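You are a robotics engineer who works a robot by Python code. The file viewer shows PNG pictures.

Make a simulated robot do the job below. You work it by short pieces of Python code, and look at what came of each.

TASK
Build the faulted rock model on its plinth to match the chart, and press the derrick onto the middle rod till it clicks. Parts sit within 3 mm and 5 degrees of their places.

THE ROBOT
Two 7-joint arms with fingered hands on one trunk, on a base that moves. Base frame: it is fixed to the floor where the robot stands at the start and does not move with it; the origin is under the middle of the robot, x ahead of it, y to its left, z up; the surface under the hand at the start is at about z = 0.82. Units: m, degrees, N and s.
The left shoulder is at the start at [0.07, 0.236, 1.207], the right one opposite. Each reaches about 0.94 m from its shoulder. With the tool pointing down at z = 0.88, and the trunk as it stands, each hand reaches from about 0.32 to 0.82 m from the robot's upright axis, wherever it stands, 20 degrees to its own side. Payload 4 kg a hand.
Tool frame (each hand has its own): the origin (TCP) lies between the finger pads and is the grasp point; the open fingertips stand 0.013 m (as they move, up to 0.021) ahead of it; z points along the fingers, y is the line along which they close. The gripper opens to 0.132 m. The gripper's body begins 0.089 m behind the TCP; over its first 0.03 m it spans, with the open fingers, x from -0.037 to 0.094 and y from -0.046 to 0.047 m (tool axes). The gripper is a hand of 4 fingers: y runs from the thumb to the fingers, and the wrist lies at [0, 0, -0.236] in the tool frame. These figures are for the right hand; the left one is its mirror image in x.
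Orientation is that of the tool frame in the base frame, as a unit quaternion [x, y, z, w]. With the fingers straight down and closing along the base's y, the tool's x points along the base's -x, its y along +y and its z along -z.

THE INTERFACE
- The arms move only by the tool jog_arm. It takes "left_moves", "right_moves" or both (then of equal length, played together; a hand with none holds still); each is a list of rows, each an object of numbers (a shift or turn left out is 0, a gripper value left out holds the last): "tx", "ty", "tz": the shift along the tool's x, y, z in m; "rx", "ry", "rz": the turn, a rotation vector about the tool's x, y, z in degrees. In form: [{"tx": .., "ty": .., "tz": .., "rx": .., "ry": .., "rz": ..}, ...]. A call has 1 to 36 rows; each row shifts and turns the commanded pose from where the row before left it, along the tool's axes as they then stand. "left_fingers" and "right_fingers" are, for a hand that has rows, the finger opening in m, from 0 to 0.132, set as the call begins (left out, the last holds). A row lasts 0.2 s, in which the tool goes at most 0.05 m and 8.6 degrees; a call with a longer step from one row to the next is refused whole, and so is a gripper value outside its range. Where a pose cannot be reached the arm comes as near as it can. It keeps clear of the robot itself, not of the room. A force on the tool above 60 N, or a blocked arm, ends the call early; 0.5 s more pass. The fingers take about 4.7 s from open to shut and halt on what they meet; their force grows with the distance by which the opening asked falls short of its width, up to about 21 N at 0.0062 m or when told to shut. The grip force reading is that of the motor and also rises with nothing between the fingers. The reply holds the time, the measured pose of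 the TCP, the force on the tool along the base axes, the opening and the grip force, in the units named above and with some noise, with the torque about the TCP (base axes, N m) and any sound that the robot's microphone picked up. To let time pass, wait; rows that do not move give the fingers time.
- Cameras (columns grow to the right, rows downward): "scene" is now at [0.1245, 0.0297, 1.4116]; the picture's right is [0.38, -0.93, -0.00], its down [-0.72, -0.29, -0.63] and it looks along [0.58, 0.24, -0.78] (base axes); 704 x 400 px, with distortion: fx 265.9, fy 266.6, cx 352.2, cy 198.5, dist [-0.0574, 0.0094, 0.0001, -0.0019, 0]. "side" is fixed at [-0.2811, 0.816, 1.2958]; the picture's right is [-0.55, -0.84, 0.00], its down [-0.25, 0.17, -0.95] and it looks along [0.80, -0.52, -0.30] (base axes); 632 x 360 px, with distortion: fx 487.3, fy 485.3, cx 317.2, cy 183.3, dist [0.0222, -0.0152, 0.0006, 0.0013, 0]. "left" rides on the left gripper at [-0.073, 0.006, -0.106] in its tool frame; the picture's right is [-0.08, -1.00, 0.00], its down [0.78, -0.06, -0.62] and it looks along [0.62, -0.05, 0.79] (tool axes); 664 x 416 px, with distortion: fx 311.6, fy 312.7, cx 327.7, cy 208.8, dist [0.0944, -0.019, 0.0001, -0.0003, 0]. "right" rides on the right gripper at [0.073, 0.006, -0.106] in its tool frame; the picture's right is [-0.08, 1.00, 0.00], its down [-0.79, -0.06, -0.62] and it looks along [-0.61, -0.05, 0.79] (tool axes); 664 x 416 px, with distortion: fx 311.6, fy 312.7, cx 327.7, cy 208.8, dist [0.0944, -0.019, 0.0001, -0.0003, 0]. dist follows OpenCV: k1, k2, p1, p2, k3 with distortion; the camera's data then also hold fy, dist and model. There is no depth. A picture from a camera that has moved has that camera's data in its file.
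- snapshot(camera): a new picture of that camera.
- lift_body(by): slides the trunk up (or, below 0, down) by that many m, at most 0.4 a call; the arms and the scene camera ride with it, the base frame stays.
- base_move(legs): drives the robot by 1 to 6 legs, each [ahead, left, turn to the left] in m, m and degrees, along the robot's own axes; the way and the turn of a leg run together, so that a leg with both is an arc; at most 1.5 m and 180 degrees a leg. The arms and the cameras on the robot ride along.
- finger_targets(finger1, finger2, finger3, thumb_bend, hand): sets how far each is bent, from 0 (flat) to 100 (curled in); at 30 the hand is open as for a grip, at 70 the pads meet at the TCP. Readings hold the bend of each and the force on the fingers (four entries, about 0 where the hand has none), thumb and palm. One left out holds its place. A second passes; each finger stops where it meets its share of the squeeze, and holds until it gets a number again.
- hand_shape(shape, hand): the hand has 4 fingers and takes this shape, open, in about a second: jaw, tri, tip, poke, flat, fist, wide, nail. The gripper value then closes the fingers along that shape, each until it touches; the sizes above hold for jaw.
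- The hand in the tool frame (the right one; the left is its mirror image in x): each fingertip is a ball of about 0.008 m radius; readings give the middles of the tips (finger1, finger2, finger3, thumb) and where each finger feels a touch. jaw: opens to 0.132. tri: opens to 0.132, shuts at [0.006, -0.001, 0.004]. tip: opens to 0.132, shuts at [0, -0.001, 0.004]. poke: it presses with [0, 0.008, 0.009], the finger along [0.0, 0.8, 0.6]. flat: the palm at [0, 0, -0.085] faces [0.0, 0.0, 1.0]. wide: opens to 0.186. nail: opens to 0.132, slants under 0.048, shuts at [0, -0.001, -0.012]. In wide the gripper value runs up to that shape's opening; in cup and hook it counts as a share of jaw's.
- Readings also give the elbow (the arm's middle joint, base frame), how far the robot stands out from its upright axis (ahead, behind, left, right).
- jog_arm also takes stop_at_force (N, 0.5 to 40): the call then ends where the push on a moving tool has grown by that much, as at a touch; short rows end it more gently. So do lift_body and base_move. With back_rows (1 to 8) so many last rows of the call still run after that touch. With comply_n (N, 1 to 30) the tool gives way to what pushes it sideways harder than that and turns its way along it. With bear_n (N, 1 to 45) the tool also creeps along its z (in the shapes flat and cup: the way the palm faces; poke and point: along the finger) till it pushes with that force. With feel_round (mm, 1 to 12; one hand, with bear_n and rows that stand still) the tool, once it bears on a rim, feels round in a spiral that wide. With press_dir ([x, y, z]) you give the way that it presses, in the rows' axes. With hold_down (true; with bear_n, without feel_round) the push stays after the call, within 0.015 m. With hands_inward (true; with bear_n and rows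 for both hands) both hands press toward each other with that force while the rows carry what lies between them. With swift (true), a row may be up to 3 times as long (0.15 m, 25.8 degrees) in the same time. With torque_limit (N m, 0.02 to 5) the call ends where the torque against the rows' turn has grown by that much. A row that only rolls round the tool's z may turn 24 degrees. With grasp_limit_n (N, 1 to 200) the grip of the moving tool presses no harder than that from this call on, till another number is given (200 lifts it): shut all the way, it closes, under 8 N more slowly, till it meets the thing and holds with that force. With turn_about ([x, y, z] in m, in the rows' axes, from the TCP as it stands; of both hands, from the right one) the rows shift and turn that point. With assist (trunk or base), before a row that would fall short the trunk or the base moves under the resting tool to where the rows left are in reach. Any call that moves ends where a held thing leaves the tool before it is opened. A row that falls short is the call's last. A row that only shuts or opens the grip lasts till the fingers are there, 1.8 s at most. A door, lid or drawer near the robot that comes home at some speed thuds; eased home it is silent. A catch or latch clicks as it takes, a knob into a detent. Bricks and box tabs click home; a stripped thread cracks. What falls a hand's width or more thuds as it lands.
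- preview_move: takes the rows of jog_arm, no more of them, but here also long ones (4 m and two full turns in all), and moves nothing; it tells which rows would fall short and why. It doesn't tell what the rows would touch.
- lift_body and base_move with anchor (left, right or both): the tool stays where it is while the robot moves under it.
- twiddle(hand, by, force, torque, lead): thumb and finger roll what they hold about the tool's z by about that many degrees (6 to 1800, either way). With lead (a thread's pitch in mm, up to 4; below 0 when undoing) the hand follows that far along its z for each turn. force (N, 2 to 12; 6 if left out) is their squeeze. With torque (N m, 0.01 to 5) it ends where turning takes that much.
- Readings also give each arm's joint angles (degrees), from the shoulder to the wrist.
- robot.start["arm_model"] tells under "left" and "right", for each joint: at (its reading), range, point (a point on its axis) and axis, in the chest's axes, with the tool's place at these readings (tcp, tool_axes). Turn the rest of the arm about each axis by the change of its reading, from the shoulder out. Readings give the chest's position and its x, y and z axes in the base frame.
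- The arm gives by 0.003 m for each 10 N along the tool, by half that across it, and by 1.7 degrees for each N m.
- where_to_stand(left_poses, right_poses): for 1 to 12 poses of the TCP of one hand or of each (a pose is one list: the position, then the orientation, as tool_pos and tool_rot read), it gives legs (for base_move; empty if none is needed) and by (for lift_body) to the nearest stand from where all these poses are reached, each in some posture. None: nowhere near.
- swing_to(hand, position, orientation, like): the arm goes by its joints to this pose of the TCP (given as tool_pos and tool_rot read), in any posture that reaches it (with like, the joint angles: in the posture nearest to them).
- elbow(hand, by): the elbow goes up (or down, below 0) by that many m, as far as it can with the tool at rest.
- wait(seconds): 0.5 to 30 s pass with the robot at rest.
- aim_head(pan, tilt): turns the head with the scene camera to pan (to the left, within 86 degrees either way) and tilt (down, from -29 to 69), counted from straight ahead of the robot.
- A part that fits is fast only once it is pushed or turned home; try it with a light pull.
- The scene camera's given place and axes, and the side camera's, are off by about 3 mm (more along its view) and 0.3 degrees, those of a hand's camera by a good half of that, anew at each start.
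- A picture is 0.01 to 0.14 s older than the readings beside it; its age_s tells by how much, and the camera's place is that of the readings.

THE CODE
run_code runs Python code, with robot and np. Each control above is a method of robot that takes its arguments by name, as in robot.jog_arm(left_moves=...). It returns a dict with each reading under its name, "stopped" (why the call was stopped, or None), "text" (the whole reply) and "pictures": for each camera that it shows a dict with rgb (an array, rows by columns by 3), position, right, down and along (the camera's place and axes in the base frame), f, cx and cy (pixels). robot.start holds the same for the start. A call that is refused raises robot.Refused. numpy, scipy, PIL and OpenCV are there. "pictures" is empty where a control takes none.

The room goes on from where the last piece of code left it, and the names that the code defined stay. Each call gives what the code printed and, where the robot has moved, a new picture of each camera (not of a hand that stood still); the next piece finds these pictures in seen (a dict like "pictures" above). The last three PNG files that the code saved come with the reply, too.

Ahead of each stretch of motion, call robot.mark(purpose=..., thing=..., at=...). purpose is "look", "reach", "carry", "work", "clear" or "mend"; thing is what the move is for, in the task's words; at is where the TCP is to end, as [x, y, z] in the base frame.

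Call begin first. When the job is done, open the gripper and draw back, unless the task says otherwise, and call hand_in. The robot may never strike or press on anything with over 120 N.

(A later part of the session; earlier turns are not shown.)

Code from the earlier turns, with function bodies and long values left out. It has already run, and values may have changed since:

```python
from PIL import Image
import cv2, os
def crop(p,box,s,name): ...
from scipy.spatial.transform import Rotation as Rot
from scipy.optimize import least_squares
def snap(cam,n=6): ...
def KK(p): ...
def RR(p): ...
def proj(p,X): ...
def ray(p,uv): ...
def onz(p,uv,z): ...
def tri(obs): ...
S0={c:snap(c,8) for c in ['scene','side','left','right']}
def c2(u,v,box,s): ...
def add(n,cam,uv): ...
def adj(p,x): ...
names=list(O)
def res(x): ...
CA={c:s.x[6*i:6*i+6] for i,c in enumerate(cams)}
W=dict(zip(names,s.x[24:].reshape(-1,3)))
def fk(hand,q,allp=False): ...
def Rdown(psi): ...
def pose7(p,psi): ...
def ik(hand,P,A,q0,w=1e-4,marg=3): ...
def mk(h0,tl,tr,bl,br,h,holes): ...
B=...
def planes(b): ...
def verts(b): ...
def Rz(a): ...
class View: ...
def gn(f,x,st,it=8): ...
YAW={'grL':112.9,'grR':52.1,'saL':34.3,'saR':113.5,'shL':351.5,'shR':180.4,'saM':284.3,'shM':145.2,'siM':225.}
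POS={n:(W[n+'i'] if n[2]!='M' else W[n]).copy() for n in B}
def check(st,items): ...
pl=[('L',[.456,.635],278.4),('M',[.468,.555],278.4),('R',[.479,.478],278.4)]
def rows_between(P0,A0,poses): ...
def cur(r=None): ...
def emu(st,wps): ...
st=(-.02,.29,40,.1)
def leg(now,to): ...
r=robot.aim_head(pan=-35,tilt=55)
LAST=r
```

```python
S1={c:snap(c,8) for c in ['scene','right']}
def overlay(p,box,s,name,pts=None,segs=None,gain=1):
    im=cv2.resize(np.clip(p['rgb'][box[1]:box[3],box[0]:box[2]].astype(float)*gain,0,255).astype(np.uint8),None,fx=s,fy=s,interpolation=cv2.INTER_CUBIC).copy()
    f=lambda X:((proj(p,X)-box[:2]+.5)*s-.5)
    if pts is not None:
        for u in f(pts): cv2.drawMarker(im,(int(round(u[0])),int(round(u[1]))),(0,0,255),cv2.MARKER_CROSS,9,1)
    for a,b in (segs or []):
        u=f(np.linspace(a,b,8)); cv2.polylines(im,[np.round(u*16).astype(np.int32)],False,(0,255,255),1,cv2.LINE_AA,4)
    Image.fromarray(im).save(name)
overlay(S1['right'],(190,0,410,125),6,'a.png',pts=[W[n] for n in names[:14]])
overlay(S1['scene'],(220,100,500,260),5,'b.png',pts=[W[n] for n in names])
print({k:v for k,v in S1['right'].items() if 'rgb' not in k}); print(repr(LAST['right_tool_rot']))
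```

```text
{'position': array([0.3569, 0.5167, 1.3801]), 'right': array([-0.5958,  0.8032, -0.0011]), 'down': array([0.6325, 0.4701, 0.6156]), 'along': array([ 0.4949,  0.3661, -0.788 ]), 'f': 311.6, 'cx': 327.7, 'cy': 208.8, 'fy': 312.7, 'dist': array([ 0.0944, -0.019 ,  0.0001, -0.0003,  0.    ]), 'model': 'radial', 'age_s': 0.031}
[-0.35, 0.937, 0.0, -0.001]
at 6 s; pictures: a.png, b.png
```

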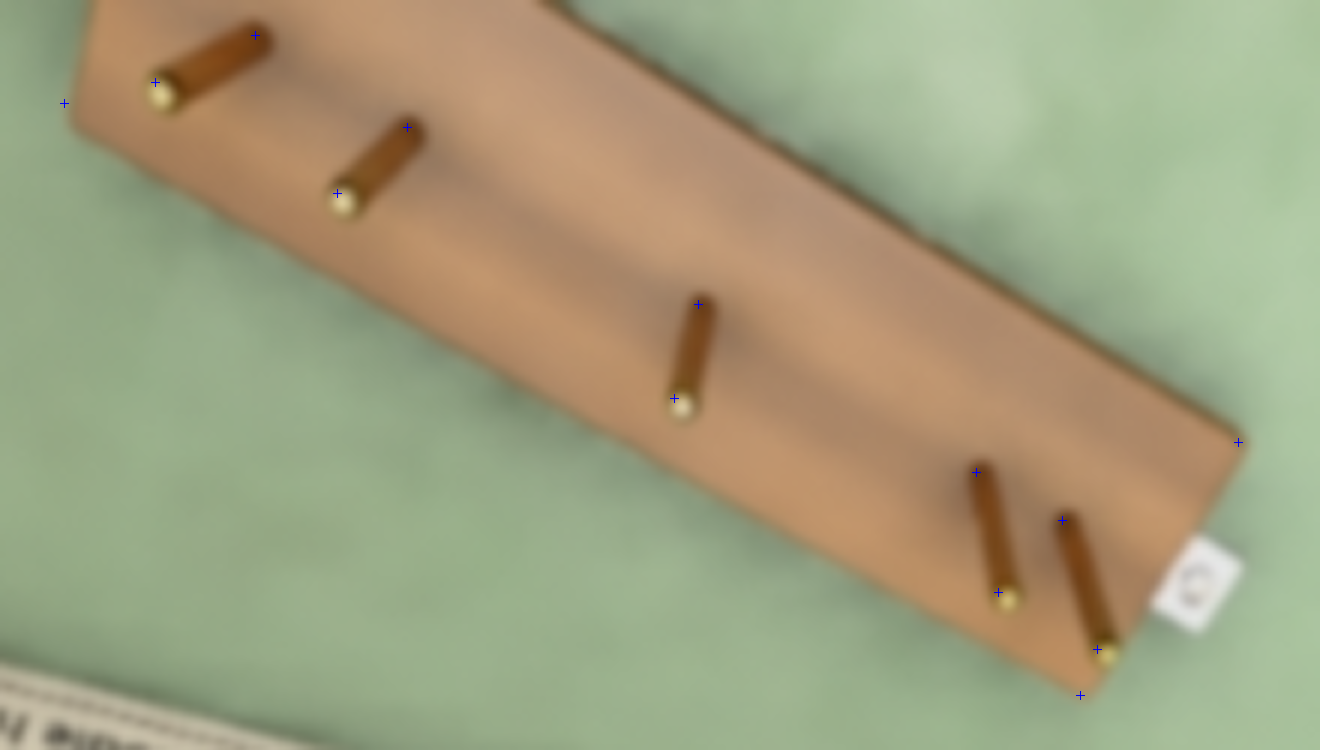

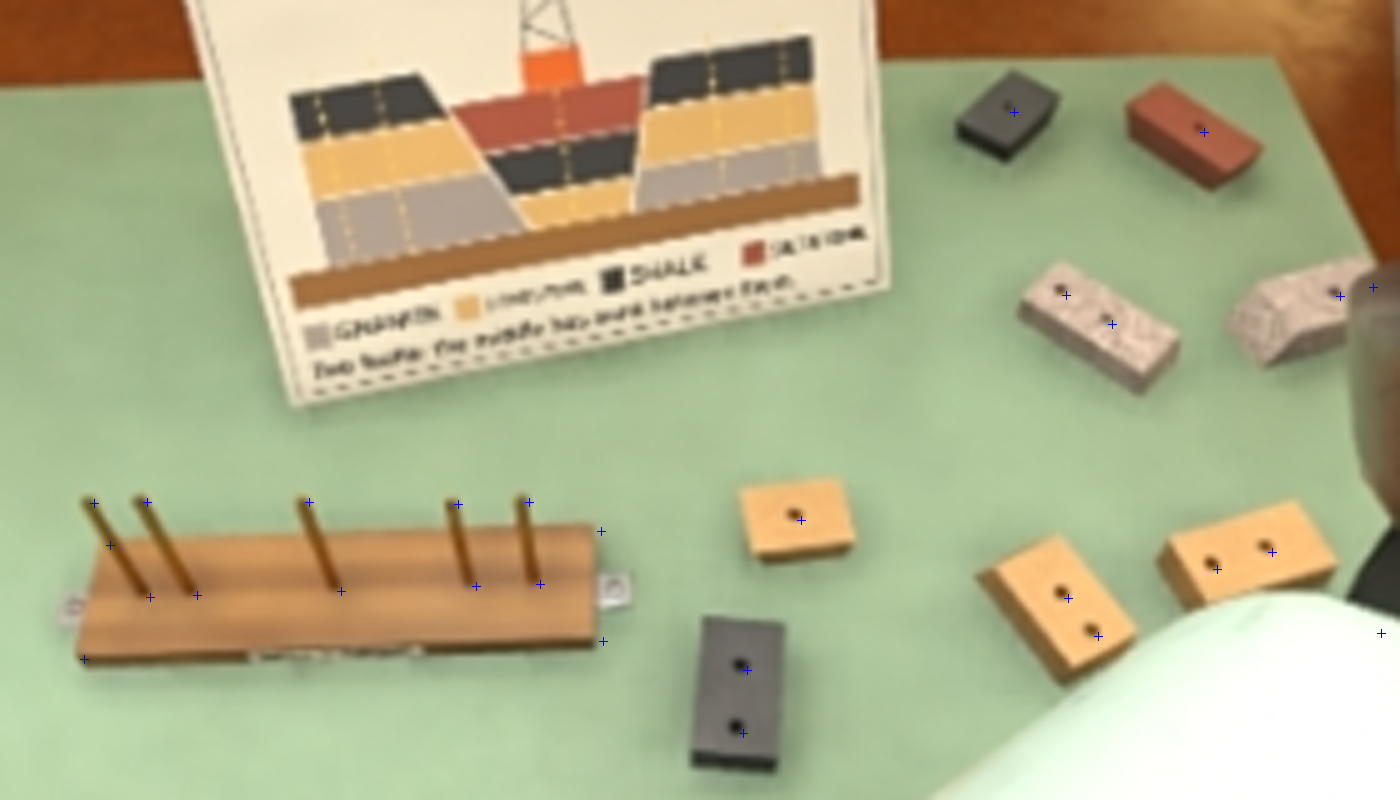

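```python
from scipy.interpolate import PchipInterpolator
PSI=221.
def psi_of(A,near):
    a=np.degrees(np.arctan2(A[1,0],A[0,0])); return a+360*np.round((near-a)/360)
def path(wps,v=.045,w=8.0,acc=3,A_end=None):
    """flowing path by control points (Bezier-like corner cutting); wps: list of (pos,psi)"""
    P0,A0=cur(); s0=psi_of(A0,PSI); E0=Rot.from_matrix(Rdown(s0).T@A0).as_rotvec()
    E1=np.zeros(3) if A_end is None else Rot.from_matrix(Rdown(wps[-1][1]).T@A_end).as_rotvec()
    Q=np.array([np.r_[P0,s0]]+[np.r_[p,s_] for p,s_ in wps])
    pts=[Q[0]]
    for i in range(1,len(Q)-1):
        la,lb=np.linalg.norm((Q[i]-Q[i-1])[:3]),np.linalg.norm((Q[i+1]-Q[i])[:3])
        a=Q[i]+(Q[i-1]-Q[i])*min(.5,.08/max(la,1e-6)); b=Q[i]+(Q[i+1]-Q[i])*min(.5,.08/max(lb,1e-6))
        for t in np.linspace(0,1,15): pts.append((1-t)**2*a+2*t*(1-t)*Q[i]+t*t*b)
    pts=np.array(pts+[Q[-1]]); d=np.diff(pts,axis=0)
    c=np.r_[0,np.cumsum(np.maximum(np.maximum(np.linalg.norm(d[:,:3],axis=1)/v,np.abs(d[:,3])/w),1e-9))]
    n=1
    while True:
        sp=np.minimum(1,np.minimum(np.arange(1,n+1),np.arange(n,0,-1))/acc)
        if sp.sum()>=c[-1]: break
        n+=1
    u=np.cumsum(sp)/sp.sum(); out=[]
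    for ui in u:
        q=np.array([np.interp(ui*c[-1],c,pts[:,j]) for j in range(4)])
        out.append((q[:3],Rdown(q[3])@Rot.from_rotvec(E0*(1-ui)+E1*ui).as_matrix()))
    return rows_between(P0,A0,out)
LOG=[]
def show(r):
    P_,A_=cur(r)
    print('t',r['time'],'stop',r['stopped'],'pos',P_,'psi %.2f'%psi_of(A_,PSI),'z',A_[:,2],'F',r['right_contact_force'],'T',r['right_ft_torque'],'gap',r['right_finger_gap'],r['right_finger_force'],r['right_finger forces'],'q',r['right_joint angles'])
    ex=[l for l in r['text'].split('\n') if not l.startswith(('left_','right_','time','trunk','robot x','stands','chest','head'))]
    if ex: print('   ',ex)
def jog(rows,**kw):
    global LAST,PSI
    r=robot.jog_arm(right_moves=rows,**kw); LAST=r; LOG.append(r)
    PSI=psi_of(cur()[1],PSI-(sum(x.get('rz',0) for x in rows) if not r['stopped'] else 0)); show(r); return r
def go(wps,v=.045,w=8.,acc=3,A_end=None,**kw):
    rows=path(wps,v,w,acc,A_end); t=robot.preview_move(right_moves=rows)['text']
    if not t.startswith('every row'): print(t); raise RuntimeError('reach')
    print(len(rows),'rows; aim',np.array(wps[-1][0]),round(wps[-1][1],2)); return jog(rows,**kw)
def ux(a): return np.array([np.cos(np.radians(a)),np.sin(np.radians(a)),0])
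g=POS['grL']+ux(112.9)*.012; g[2]=.915
go([([.62,.15,1.06],150),(g,112.9)],right_fingers=.078)
print(LAST['right_fingertips'])
V={}; V['pre_grL']=snap('right',4); Image.fromarray(V['pre_grL']['rgb']).resize((1328,832),Image.BICUBIC).save('a.png')
```

```text
right hand would fall short: row 10, 11, 12, 13, 14 (row 10: joint 3, 5 at its end (1 is at the shoulder); short by 0.01 m and 1.0 degrees; another posture of the arm reaches the last pose; with assist the robot looks for a place from which the rows are in reach)
right fingertips at the last pose, as now bent (base frame): [[0.812, -0.012, 0.912], [0.821, -0.033, 0.912], [0.83, -0.054, 0.912], [0.684, -0.091, 0.913]]
Traceback (most recent call last):
  File "code11", line 44, in <module>
    go([([.62,.15,1.06],150),(g,112.9)],right_fingers=.078)
    ~~^^^^^^^^^^^^^^^^^^^^^^^^^^^^^^^^^^^^^^^^^^^^^^^^^^^^^
  File "code11", line 40, in go
    if not t.startswith('every row'): print(t); raise RuntimeError('reach')
                                                ^^^^^^^^^^^^^^^^^^^^^^^^^^^
RuntimeError: reach
at 6 s; pictures: scene, side
```

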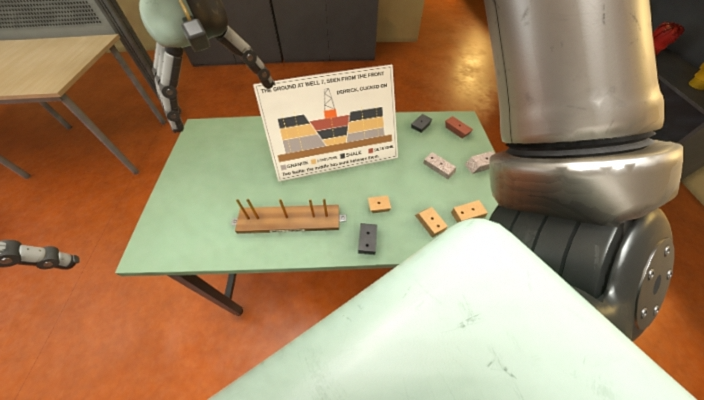

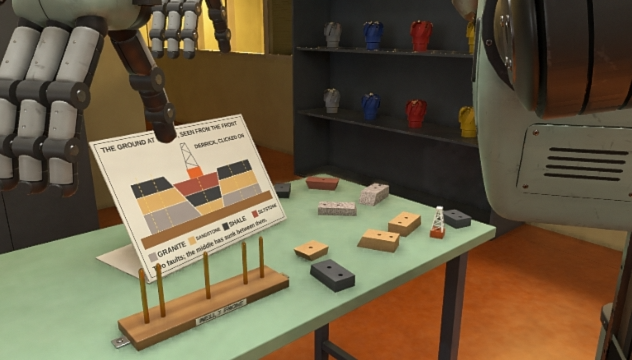

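```python
go([([.56,.30,.99],165),(g,112.9)],right_fingers=.078)
print(LAST['right_fingertips'])
V={}; V['pre_grL']=snap('right',4); Image.fromarray(V['pre_grL']['rgb']).resize((1328,832),Image.BICUBIC).save('a.png')
```

```text
21 rows; aim [ 0.7539 -0.0607  0.915 ] 112.9
t 11.0 stop None pos [ 0.7559 -0.0612  0.9159] psi 113.00 z [-0.0033  0.0022 -1.    ] F [-0.9, 0.0, 0.0] T [0.02, 0.02, 0.01] gap 0.0779 0.1 [0.0, 0.1, 0.1, 0.1, 0.0, 0.1] q [101.2, 78.3, -128.6, 48.3, -70.1, 19.9, 80.7]
    ["right joints allow a turn about the tool's z of: [90.0, -250.0]"]
[[0.023, 0.0471, 0.0045], [0.0006, 0.0476, 0.0057], [-0.0234, 0.048, 0.0051], [-0.0002, -0.048, 0.0041]]
at 11 s; pictures: scene, right, side, a.png
```

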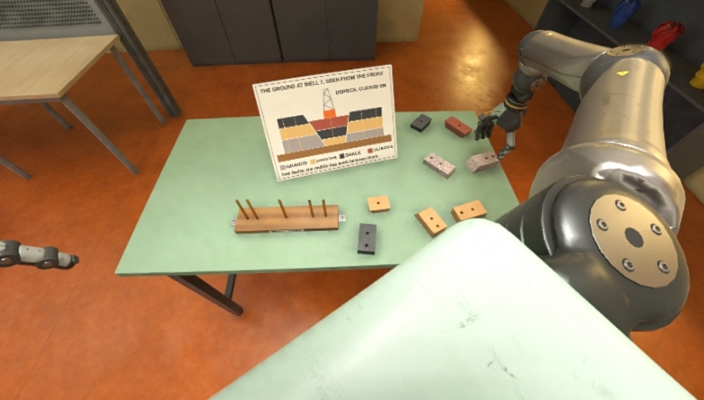

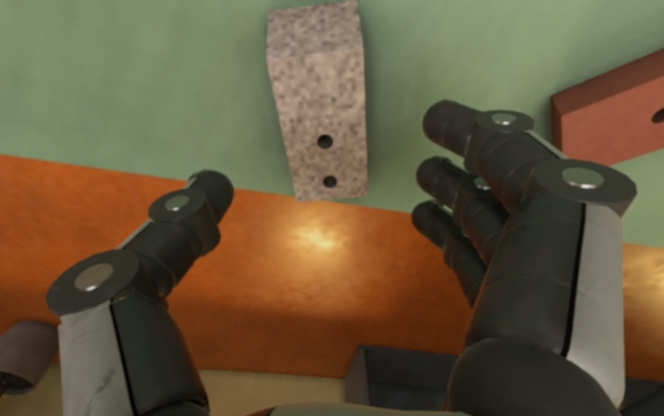

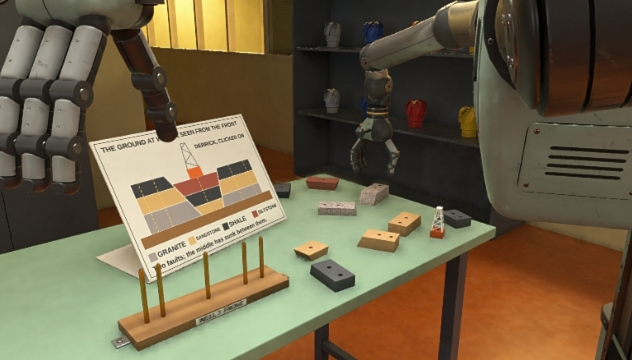

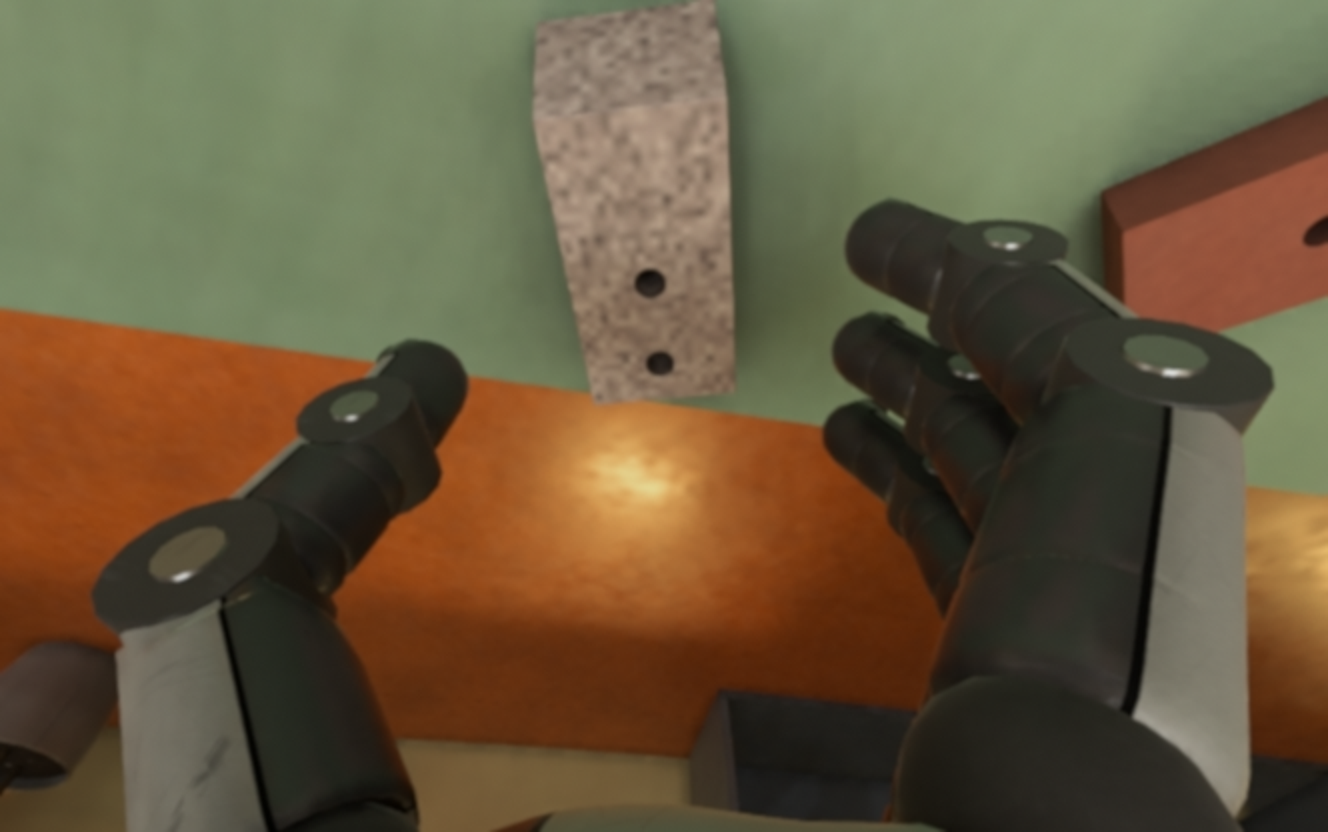

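```python
from scipy.ndimage import map_coordinates
def samp(p,uv):
    I=p.get('rgbf',p['rgb']).astype(float) if 'spl' not in p else None
    if 'spl' not in p:
        from scipy.ndimage import spline_filter
        p['spl']=[spline_filter(I[:,:,c],3) for c in range(3)]
    return np.stack([map_coordinates(p['spl'][c],[uv[...,1],uv[...,0]],order=3,prefilter=False,mode='mirror') for c in range(3)],-1)
EDG=[(0,1,0,3),(1,2,0,4),(2,3,0,2),(3,0,0,5),(4,5,1,3),(5,6,1,4),(6,7,1,2),(7,4,1,5),(0,4,3,5),(1,5,3,4),(2,6,2,4),(3,7,2,5)]
def curve(b,key,s):
    if key[0]=='e':
        v=verts(b); i,j=EDG[key[1]][:2]; return v[i]+(v[j]-v[i])*s[:,None]
    a=2*np.pi*s; return np.c_[b['holes'][key[1]]+b['r']*np.cos(a),b['r']*np.sin(a),0*a]
def find_edges(p,b,t,R,rng=4,thr=3,skip=(),hr=None):
    N=planes(b); o=(p['position']-t)@R; vis=(N[:,:3]@o-N[:,3])/np.linalg.norm(o); out=[]; Hh,Ww=p['rgb'].shape[:2]
    keys=[('e',i) for i,e in enumerate(EDG) if max(vis[e[2]],vis[e[3]])>.1 and not any(0<vis[f]<.08 for f in e[2:]) and i not in skip]+[('h',i) for i in range(len(b['holes']))]
    for key in keys:
        if key in skip: continue
        if key[0]=='e':
            L=np.linalg.norm(np.diff(proj(p,curve(b,key,np.array([0,1.]))@R.T+t),axis=0))
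            if L<9: continue
            s=np.linspace(3.5/L,1-3.5/L,int(min(30,max(2,L/4)))); rg=rng; tw=np.arange(-2,2.1,1)
        else: s=np.arange(24)/24; rg=hr or min(rng,3.5); tw=np.array([-.5,.5])
        u=proj(p,curve(b,key,s)@R.T+t); tg=proj(p,curve(b,key,s+1e-3)@R.T+t)-u; tg/=np.linalg.norm(tg,axis=1)[:,None]; nr=tg[:,::-1]*[1,-1]
        ds=np.arange(-rg-.5,rg+.51,.1)
        I=samp(p,u[:,None,None]+nr[:,None,None]*ds[None,:,None,None]+tg[:,None,None]*tw[None,None,:,None]).mean(2)
        G=I[:,10:]-I[:,:-10]; m=G.mean(2,keepdims=True); G=np.sqrt(m[...,0]**2+(4 if key[0]=='e' else .3)*((G-m)**2).sum(2)); j=G.argmax(1); q=u+nr*ds[5:-5][j][:,None]
        ok=(G.max(1)>thr)&(j>0)&(j<G.shape[1]-1)&(q[:,0]>2)&(q[:,1]>2)&(q[:,0]<Ww-3)&(q[:,1]<Hh-3)
        if ok.any(): out.append((key,s[ok],q[ok],nr[ok]))
    return out
def eres(p,b,t,R,E): return np.concatenate([((proj(p,curve(b,k_,s)@R.T+t)-q)*nr).sum(1) for k_,s,q,nr in E])
def fit(p,b,t,R,dof='xyzc',free=(),rngs=(8,4,2),skip=(),verbose=True):
    idx=['xyzabc'.index(c) for c in dof]; b=dict(b); t=np.array(t,float)
    for rg in rngs:
        E=find_edges(p,b,t,R,rg,skip=skip)
        def un(x):
            y=np.zeros(6); y[idx]=x[:len(idx)]; bb_=dict(b)
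            for f,v in zip(free,x[len(idx):]): bb_[f]=b[f]+v*1e-3
            return bb_,t+y[:3]*1e-3,R@Rot.from_rotvec(np.radians(y[3:])).as_matrix()
        s=least_squares(lambda x:np.r_[eres(p,*un(x),E),x*.02],np.zeros(len(idx)+len(free)),loss='cauchy',f_scale=max(.3,rg/6),diff_step=None)
        b,t,R=un(s.x)
    if verbose: print(' fit',t,'ypr',Rot.from_matrix(R).as_euler('ZYX',degrees=True).round(2),{f:round(b[f]*1000,2) for f in free},'med',np.median(np.abs(s.fun)).round(2),'n',len(s.fun),'in',(np.abs(s.fun)<.7).mean().round(2))
    return b,t,R,E
def draw(p,b,t,R,name,pts=None,gain=1,pad=25,segs=()):
    v=verts(b)@R.T+t; uv=proj(p,v if pts is None else np.r_[v,pts]); Hh,Ww=p['rgb'].shape[:2]
    box=np.r_[np.maximum(uv.min(0)-pad,0),np.minimum(uv.max(0)+pad,[Ww,Hh])].astype(int); s=max(1,int(1000/max(box[2]-box[0],box[3]-box[1])))
    sg=[(v[e[0]],v[e[1]]) for e in EDG]+list(segs)
    for i in range(len(b['holes'])):
        c=curve(b,('h',i),np.linspace(0,1,17))@R.T+t; sg+=list(zip(c[:-1:2],c[1::2]))
    overlay(p,box,s,name,pts=pts,segs=sg,gain=gain)
p=V['pre_grL']
print(onz(p,[[324.5,141],[329.5,181.3]],.852),onz(p,[[324.5,141],[329.5,181.3]],.854))
t0=onz(p,[324.5,141],.853)[0]
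b,t,R,E=fit(p,B['grL'],t0,Rz(112.9),free=('w','r','tl','br'),skip=(1,))
draw(p,b,t,R,'a.png')
fit(p,B['grL'],t0,Rz(112.9),dof='xyzabc',free=('w','r','tl','br'),skip=(1,));
```

```text
[[ 0.7563 -0.0693  0.852 ]
 [ 0.768  -0.0947  0.852 ]] [[ 0.756  -0.0683  0.854 ]
 [ 0.7676 -0.0935  0.854 ]]
 fit [ 0.7565 -0.0697  0.8515] ypr [114.8   0.    0. ] {'w': np.float64(48.13), 'r': np.float64(4.43), 'tl': np.float64(-42.01), 'br': np.float64(62.01)} med 0.09 n 171 in 0.99
 fit [ 0.7563 -0.0692  0.8526] ypr [114.71  -0.65   0.34] {'w': np.float64(47.7), 'r': np.float64(4.41), 'tl': np.float64(-42.07), 'br': np.float64(61.26)} med 0.09 n 174 in 0.99
at 11 s; pictures: a.png
```

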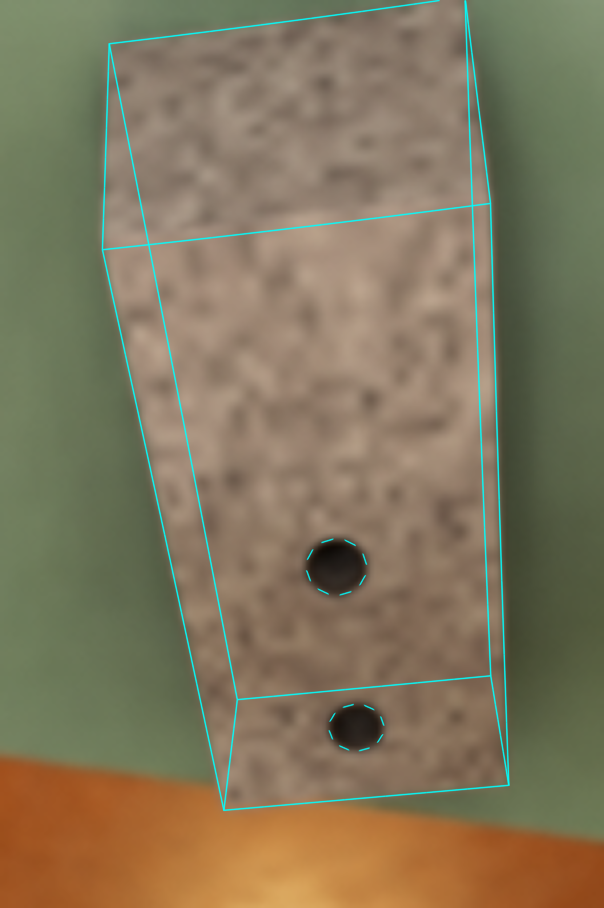

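```python
for n in B: B[n]['r']=.0044
B['grL'].update(tl=-.042,bl=-.042)
g=t+ux(114.8)*(-.004); g[2]=.842
robot.mark(purpose='reach',thing='left granite block',at=g.tolist())
go([(g+[0,0,.04],114.8),(g,114.8)],v=.025,acc=2)
V['at_grL']=snap('right',3)
b,t,R,E=fit(V['at_grL'],B['grL'],t,R,free=('w','r','tl'),skip=(1,))
jog([{}]*9,right_fingers=0.038); print(LAST['text'])
V['held_grL']=snap('right',3)
b,t,R,E=fit(V['held_grL'],B['grL'],t,R,dof='xyzabc',free=('r',),skip=(1,)); draw(V['held_grL'],b,t,R,'a.png')
```

```text
5 rows; aim [ 0.7582 -0.0733  0.842 ] 114.8
t 13.1 stop None pos [ 0.757  -0.0733  0.8433] psi 114.65 z [ 0.0023 -0.0038 -1.    ] F [0.0, -0.9, -0.4] T [-0.02, -0.03, 0.0] gap 0.0779 0.0 [0.0, 0.1, 0.0, 0.0, 0.0, 0.1] q [82.9, 73.3, -127.7, 42.0, -54.9, 29.6, 85.4]
    ["right joints allow a turn about the tool's z of: [130.0, -260.0]"]
 fit [ 0.7554 -0.068   0.8534] ypr [114.85   0.     0.  ] {'w': np.float64(47.16), 'r': np.float64(4.48), 'tl': np.float64(-41.38)} med 0.11 n 170 in 0.98
t 16.1 stop None pos [ 0.7571 -0.0733  0.8428] psi 114.65 z [ 0.0023 -0.0038 -1.    ] F [0.6, 0.7, 1.0] T [0.03, -0.04, 0.01] gap 0.0446 20.8 [6.6, 6.4, 6.0, 0.1, 18.4, 0.0] q [82.8, 73.3, -127.7, 42.1, -54.8, 29.6, 85.5]
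    ["right joints allow a turn about the tool's z of: [130.0, -260.0]"]
time: 16.1
left_tool_pos: [0.1145, 0.7482, 1.2101]
left_tool_rot: [-0.35, 0.937, -0.001, -0.001]
left_contact_force: [-0.5, 0.0, 0.1]
left_mean force: [0.15, -0.02, 0.06]
left_ft_torque: [-0.02, -0.02, 0.01]
left_finger_gap: 0.1317
left_finger_force: 0.1
left_shape: jaw
left_bend: [30.0, 30.0, 30.0, 30.0]
left_finger forces: [0.0, 0.0, 0.0, 0.0, 0.1, 0.0]
left_fingertips: [[-0.0229, 0.0746, 0.0053], [0.0, 0.0743, 0.005], [0.0223, 0.0738, 0.0051], [0.0, -0.0756, 0.0039]]
left_joint angles: [-11.1, 144.5, 29.5, 126.4, -56.9, 45.2, -108.9]
left_elbow: [-0.1871, 0.7057, 1.5879]
right_tool_pos: [0.7571, -0.0733, 0.8428]
right_tool_rot: [0.54, 0.842, -0.001, 0.002]
right_contact_force: [0.6, 0.7, 1.0]
right_mean force: [0.45, 0.24, -0.14]
right_ft_torque: [0.03, -0.04, 0.01]
right_finger_gap: 0.0446
right_finger_force: 20.8
right_shape: jaw
right_bend: [57.0, 57.0, 57.0, 56.0]
right_finger forces: [6.6, 6.4, 6.0, 0.1, 18.4, 0.0]
right_fingertips: [[0.0235, 0.0303, 0.0045], [-0.0002, 0.0294, 0.0055], [-0.0231, 0.0299, 0.0055], [0.0, -0.0297, 0.0032]]
right_touch: [[0.0232, 0.0234, 0.0054], [0.0003, 0.0241, 0.0049], [-0.0243, 0.0236, 0.005], [-0.0003, -0.0239, 0.0029]]
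right_joint angles: [82.8, 73.3, -127.7, 42.1, -54.8, 29.6, 85.5]
right_elbow: [0.487, -0.0141, 1.2748]
right joints allow a turn about the tool's z of: [130.0, -260.0]
trunk travel left (down, up): [-0.786, 0.154]
robot x, y, heading: [-0.0244, 0.2805, 41.0]
stands out: [0.509, 0.288, 0.502, 0.833]
chest position: [-0.0201, 0.2839, 1.308]
chest axes: [[0.7548, 0.656, -0.0025], [-0.656, 0.7548, 0.0016], [0.003, 0.0004, 1.0]]
head pan, tilt: [-35.0, 54.9]
 fit [ 0.755  -0.0703  0.8532] ypr [114.22  -0.63   0.05] {'r': np.float64(4.55)} med 0.15 n 173 in 0.94
at 16 s; pictures: scene, right, side, a.png
```

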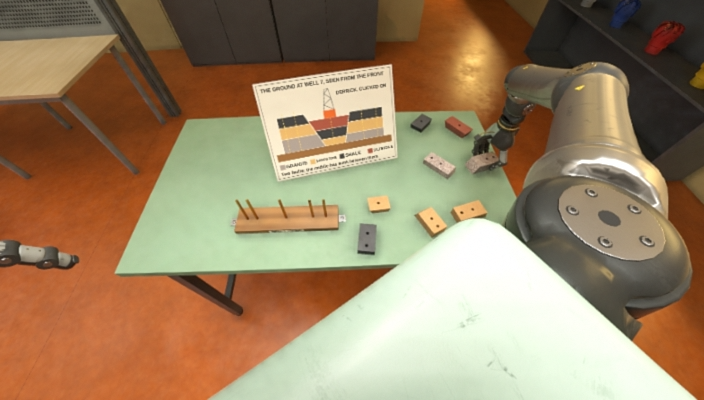

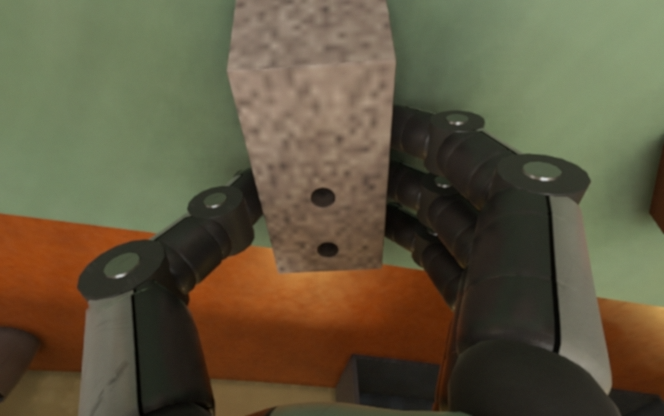

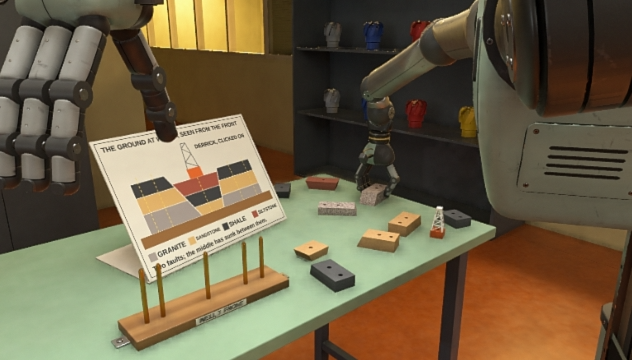

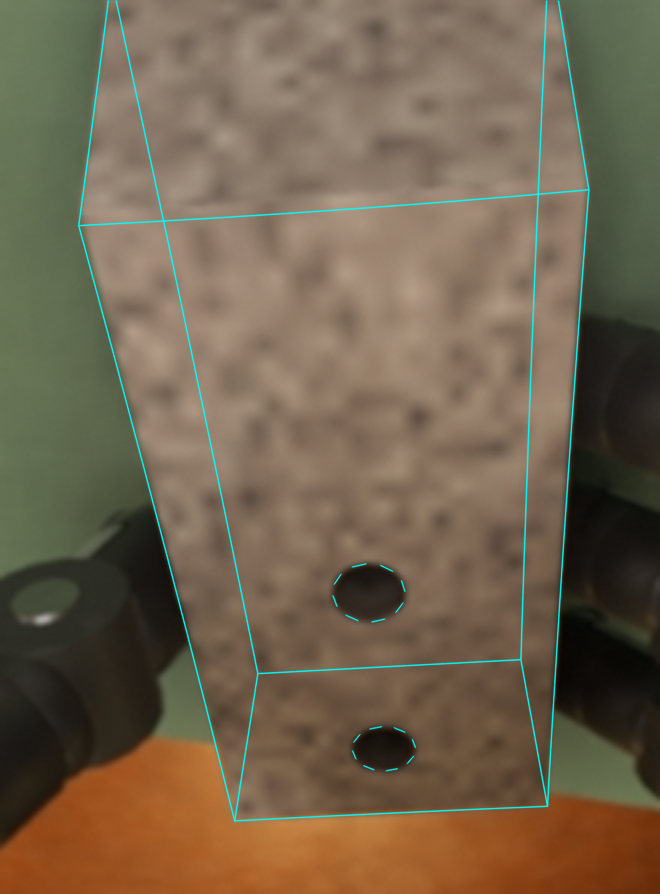

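```python
def hold(p,t,R):  # block pose in camera frame
    return RR(p)@(t-p['position']),RR(p)@R
def unhold(p,H): return p['position']+RR(p).T@H[0],RR(p).T@H[1]
HB=hold(V['held_grL'],t,R)
robot.mark(purpose='carry',thing='left granite block',at=[.456,.645,.861])
P_,A_=cur()
go([(P_+[0,0,.07],114.8),([.60,.25,.97],215),([.51,.52,.975],278.4)])
V['way_grL']=p=snap('right',5)
b,t,R,E=fit(p,B['grL'],*unhold(p,HB),dof='xyzabc',free=('r',),skip=(1,))
print(HB[0],hold(p,t,R)[0])
overlay(p,(220,200,480,400),5,'a.png',pts=[W[n] for n in names[:14]])
```

```text
24 rows; aim [0.51  0.52  0.975] 278.4
t 22.1 stop None pos [0.5091 0.5192 0.9725] psi 278.28 z [ 0.0028  0.0002 -1.    ] F [0.4, 0.6, -3.8] T [0.03, 0.03, 0.01] gap 0.0442 20.4 [6.2, 6.2, 6.0, 0.0, 18.6, 0.1] q [104.7, 29.4, -115.7, 94.8, -70.6, 10.9, 7.1]
    ["right joints allow a turn about the tool's z of: [170.0, -190.0]"]
 fit [0.5103 0.5161 0.984 ] ypr [-82.07   0.3    0.35] {'r': np.float64(4.47)} med 0.14 n 170 in 0.92
[-0.002  -0.0043  0.1178] [-0.0021 -0.0047  0.1178]
at 22 s; pictures: scene, right, side, a.png
```

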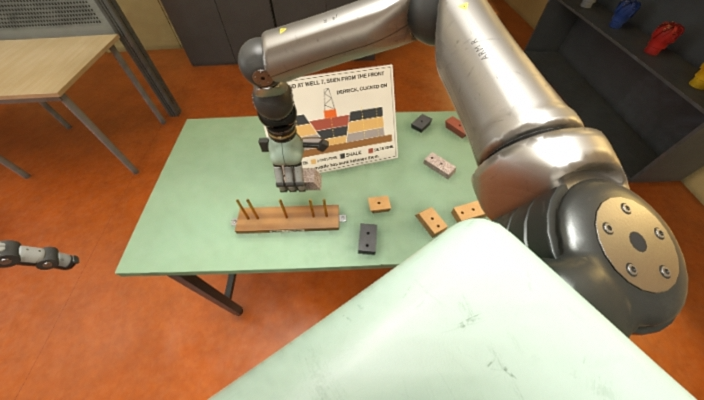

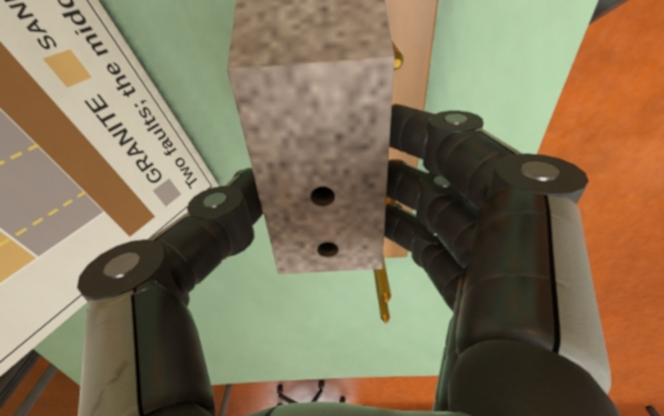

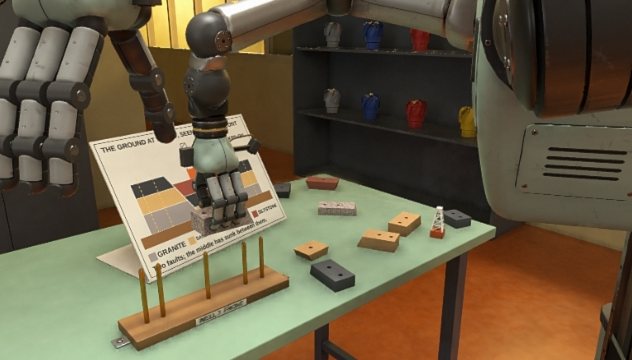

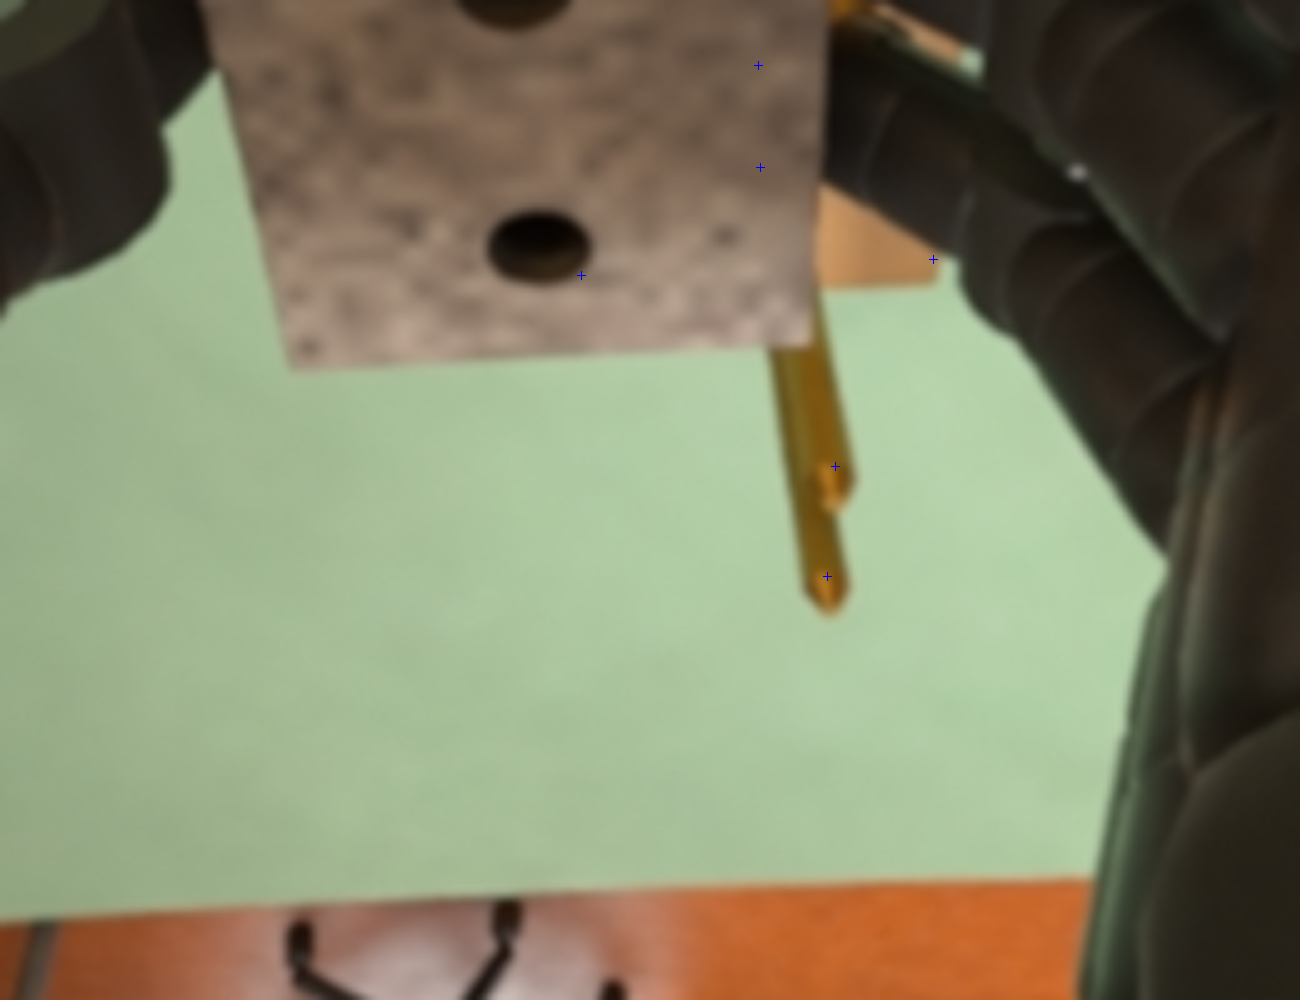

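```python
V['way_grL_side']=ps_=snap('side',10); V['way_grL_scene']=pc_=snap('scene',10)
HB=hold(p,t,R); tB,RB=t,R
v=verts(B['grL'])@R.T+t; sg=[(v[e[0]],v[e[1]]) for e in EDG]
overlay(adj(ps_,CA['side']),(125,195,285,330),8,'a.png',pts=[W[n] for n in names[:14]],segs=sg)
overlay(pc_,(225,150,350,240),10,'b.png',pts=[W[n] for n in names[:14]],segs=sg)
overlay(p,(370,20,450,100),10,'c.png',pts=[W[n] for n in names[:14]])
```

```text
at 22 s; pictures: a.png, b.png, c.png
```

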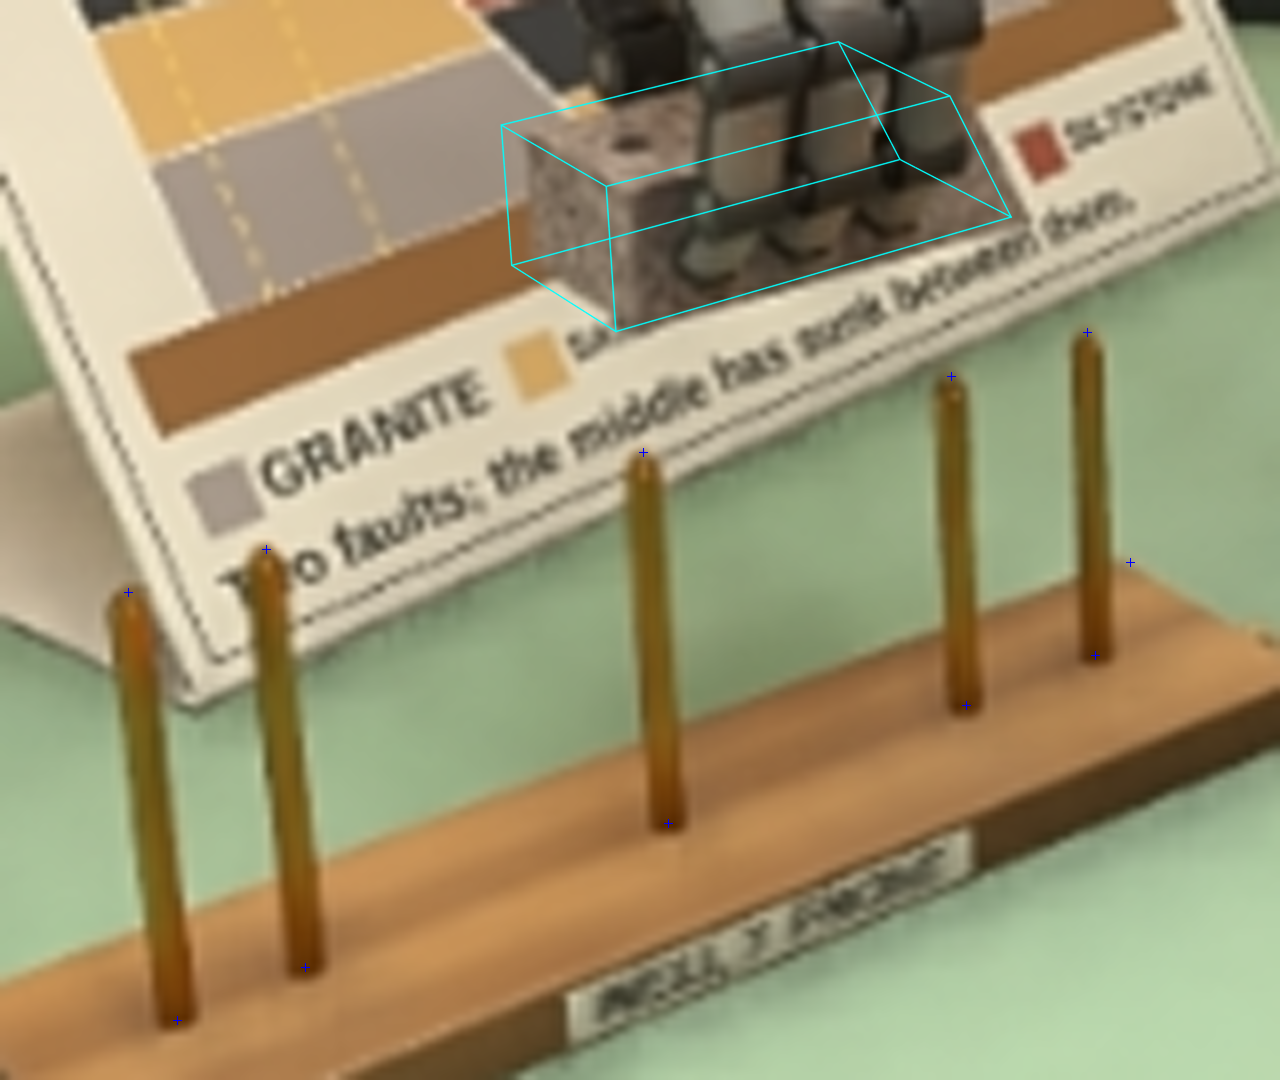

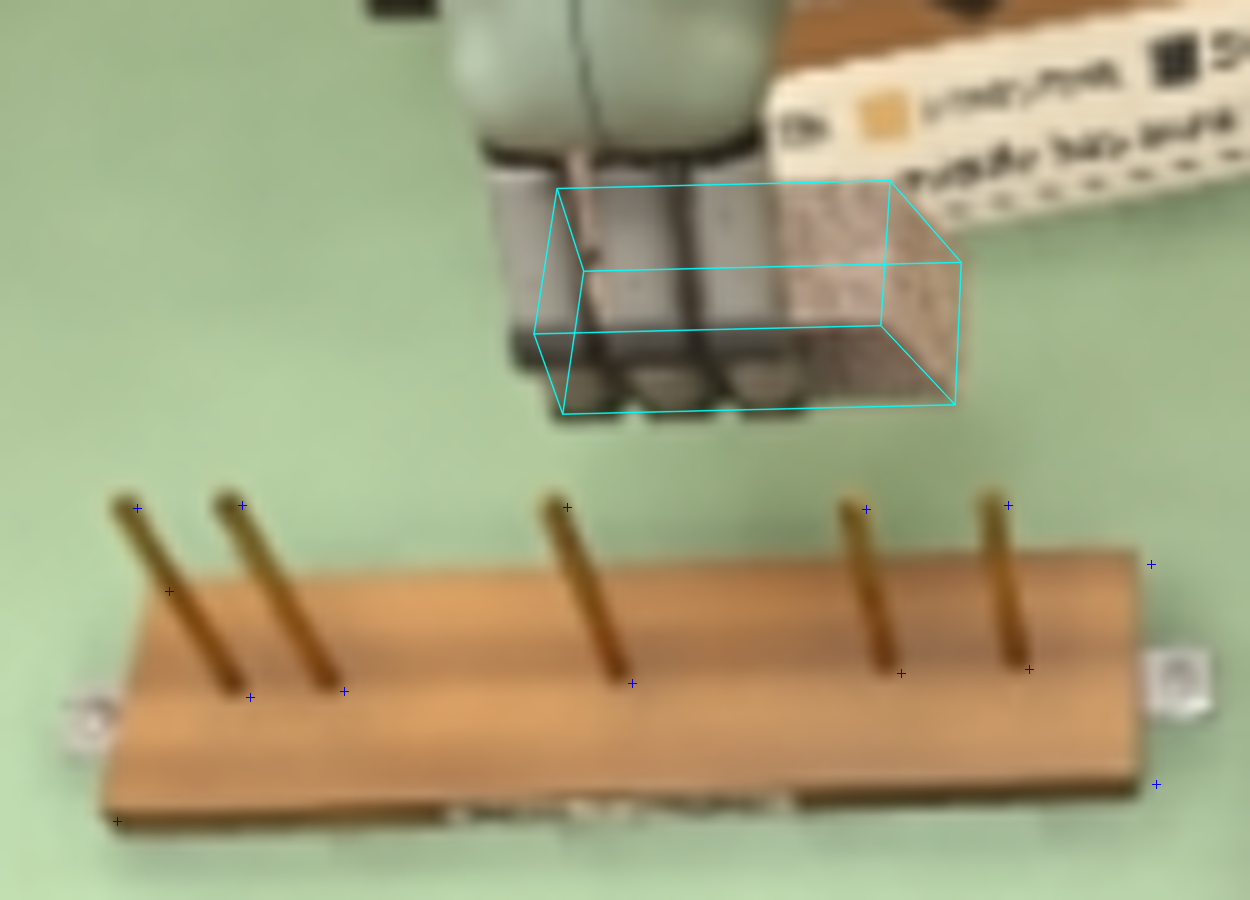

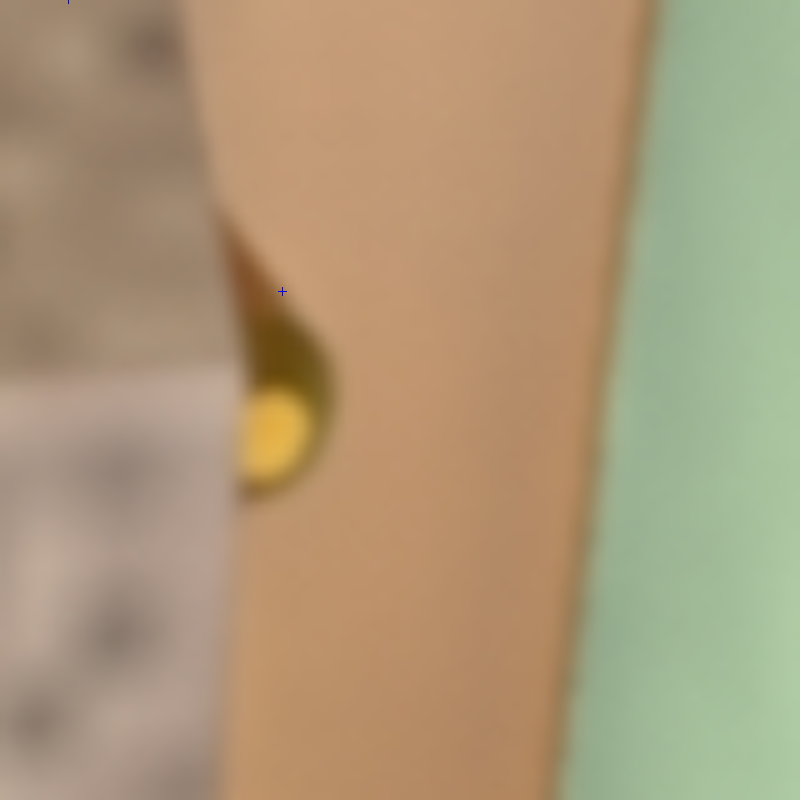

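```python
RS=np.array([-.1128,-.0848,0,.0786,.1166]); RH=np.array([.098,.098,.0915,.0855,.0855])
def tips(PL): return PL[:3]+np.outer(RS,ux(PL[3]))+np.outer(RH,[0,0,1])
obs={0:c2(828,603,(220,200),5),1:c2(835,502,(220,200),5),3:c2(270,436,(370,20),10)}
s=least_squares(lambda x:np.concatenate([proj(p,tips(x)[i])[0]-obs[i] for i in obs]),[.4675,.56,.835,278.4],x_scale=[.001,.001,.001,.1]); print(s.x,s.fun)
PL=s.x.copy()
print('corner',(onz(p,[c2(939,282,(220,200),5),c2(640,0,(370,20),10),c2(534,795,(370,20),10)],PL[2])-PL[:3])@Rz(PL[3]))
o1={4:(162,94),3:(343,201),2:(682,406),1:(1008,599),0:(1107,653)}
s=least_squares(lambda x:np.concatenate([proj(S1['right'],tips(x)[i])[0]-c2(*o1[i],(190,0),6) for i in o1]),[.4675,.56,.835,278.4],x_scale=[.001,.001,.001,.1]); print('top view',s.x,s.fun)
# side camera registered on the rods, then the block as it sees it
SIDE_T=[c2(*u,(125,195),8) for u in [(128,590),(266,546),(643,450),(950,374),(1086,330)]]
SIDE_B=[c2(*u,(125,195),8) for u in [(176,1019),(305,967),(668,824),(965,706),(1096,656)]]
def reg_side(ps,PL):
    X=np.r_[tips(PL),tips(PL)-np.outer(RH,[0,0,1])]
    s=least_squares(lambda x:np.r_[(proj(adj(ps,x),X)-np.r_[SIDE_T,SIDE_B]).ravel()/.3,x[:3]/.004,x[3:]/.006],np.zeros(6),x_scale=.001)
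    return adj(ps,s.x),s
q,s=reg_side(ps_,PL); print(s.x,s.fun[:20]*.3)
overlay(q,(180,190,265,245),14,'a.png',segs=sg,pts=[tB+RB@[-.028,0,0]])
```

```text
[  0.467    0.5609   0.8354 278.3624] [ 0.1385  0.636  -0.1534 -0.654   0.0148  0.0329]
corner [[-0.1443 -0.04    0.    ]
 [ 0.0806 -0.0378  0.    ]
 [ 0.0298 -0.0375  0.    ]]
top view [  0.4673   0.557    0.8371 278.6712] [-0.0722 -0.0029  0.1643  0.0589 -0.116  -0.0912 -0.0788 -0.0993  0.1024  0.1353]
[ 0.0018  0.0043  0.0011  0.      0.0046 -0.0012] [-0.1901 -0.2194 -0.4152 -0.166  -0.1948  0.2005 -0.0317  0.2342 -0.0194  0.1388  0.1845 -0.0754  0.3302 -0.0168  0.1097 -0.0021  0.0532  0.1076
  0.1799 -0.1524]
at 22 s; pictures: a.png
```

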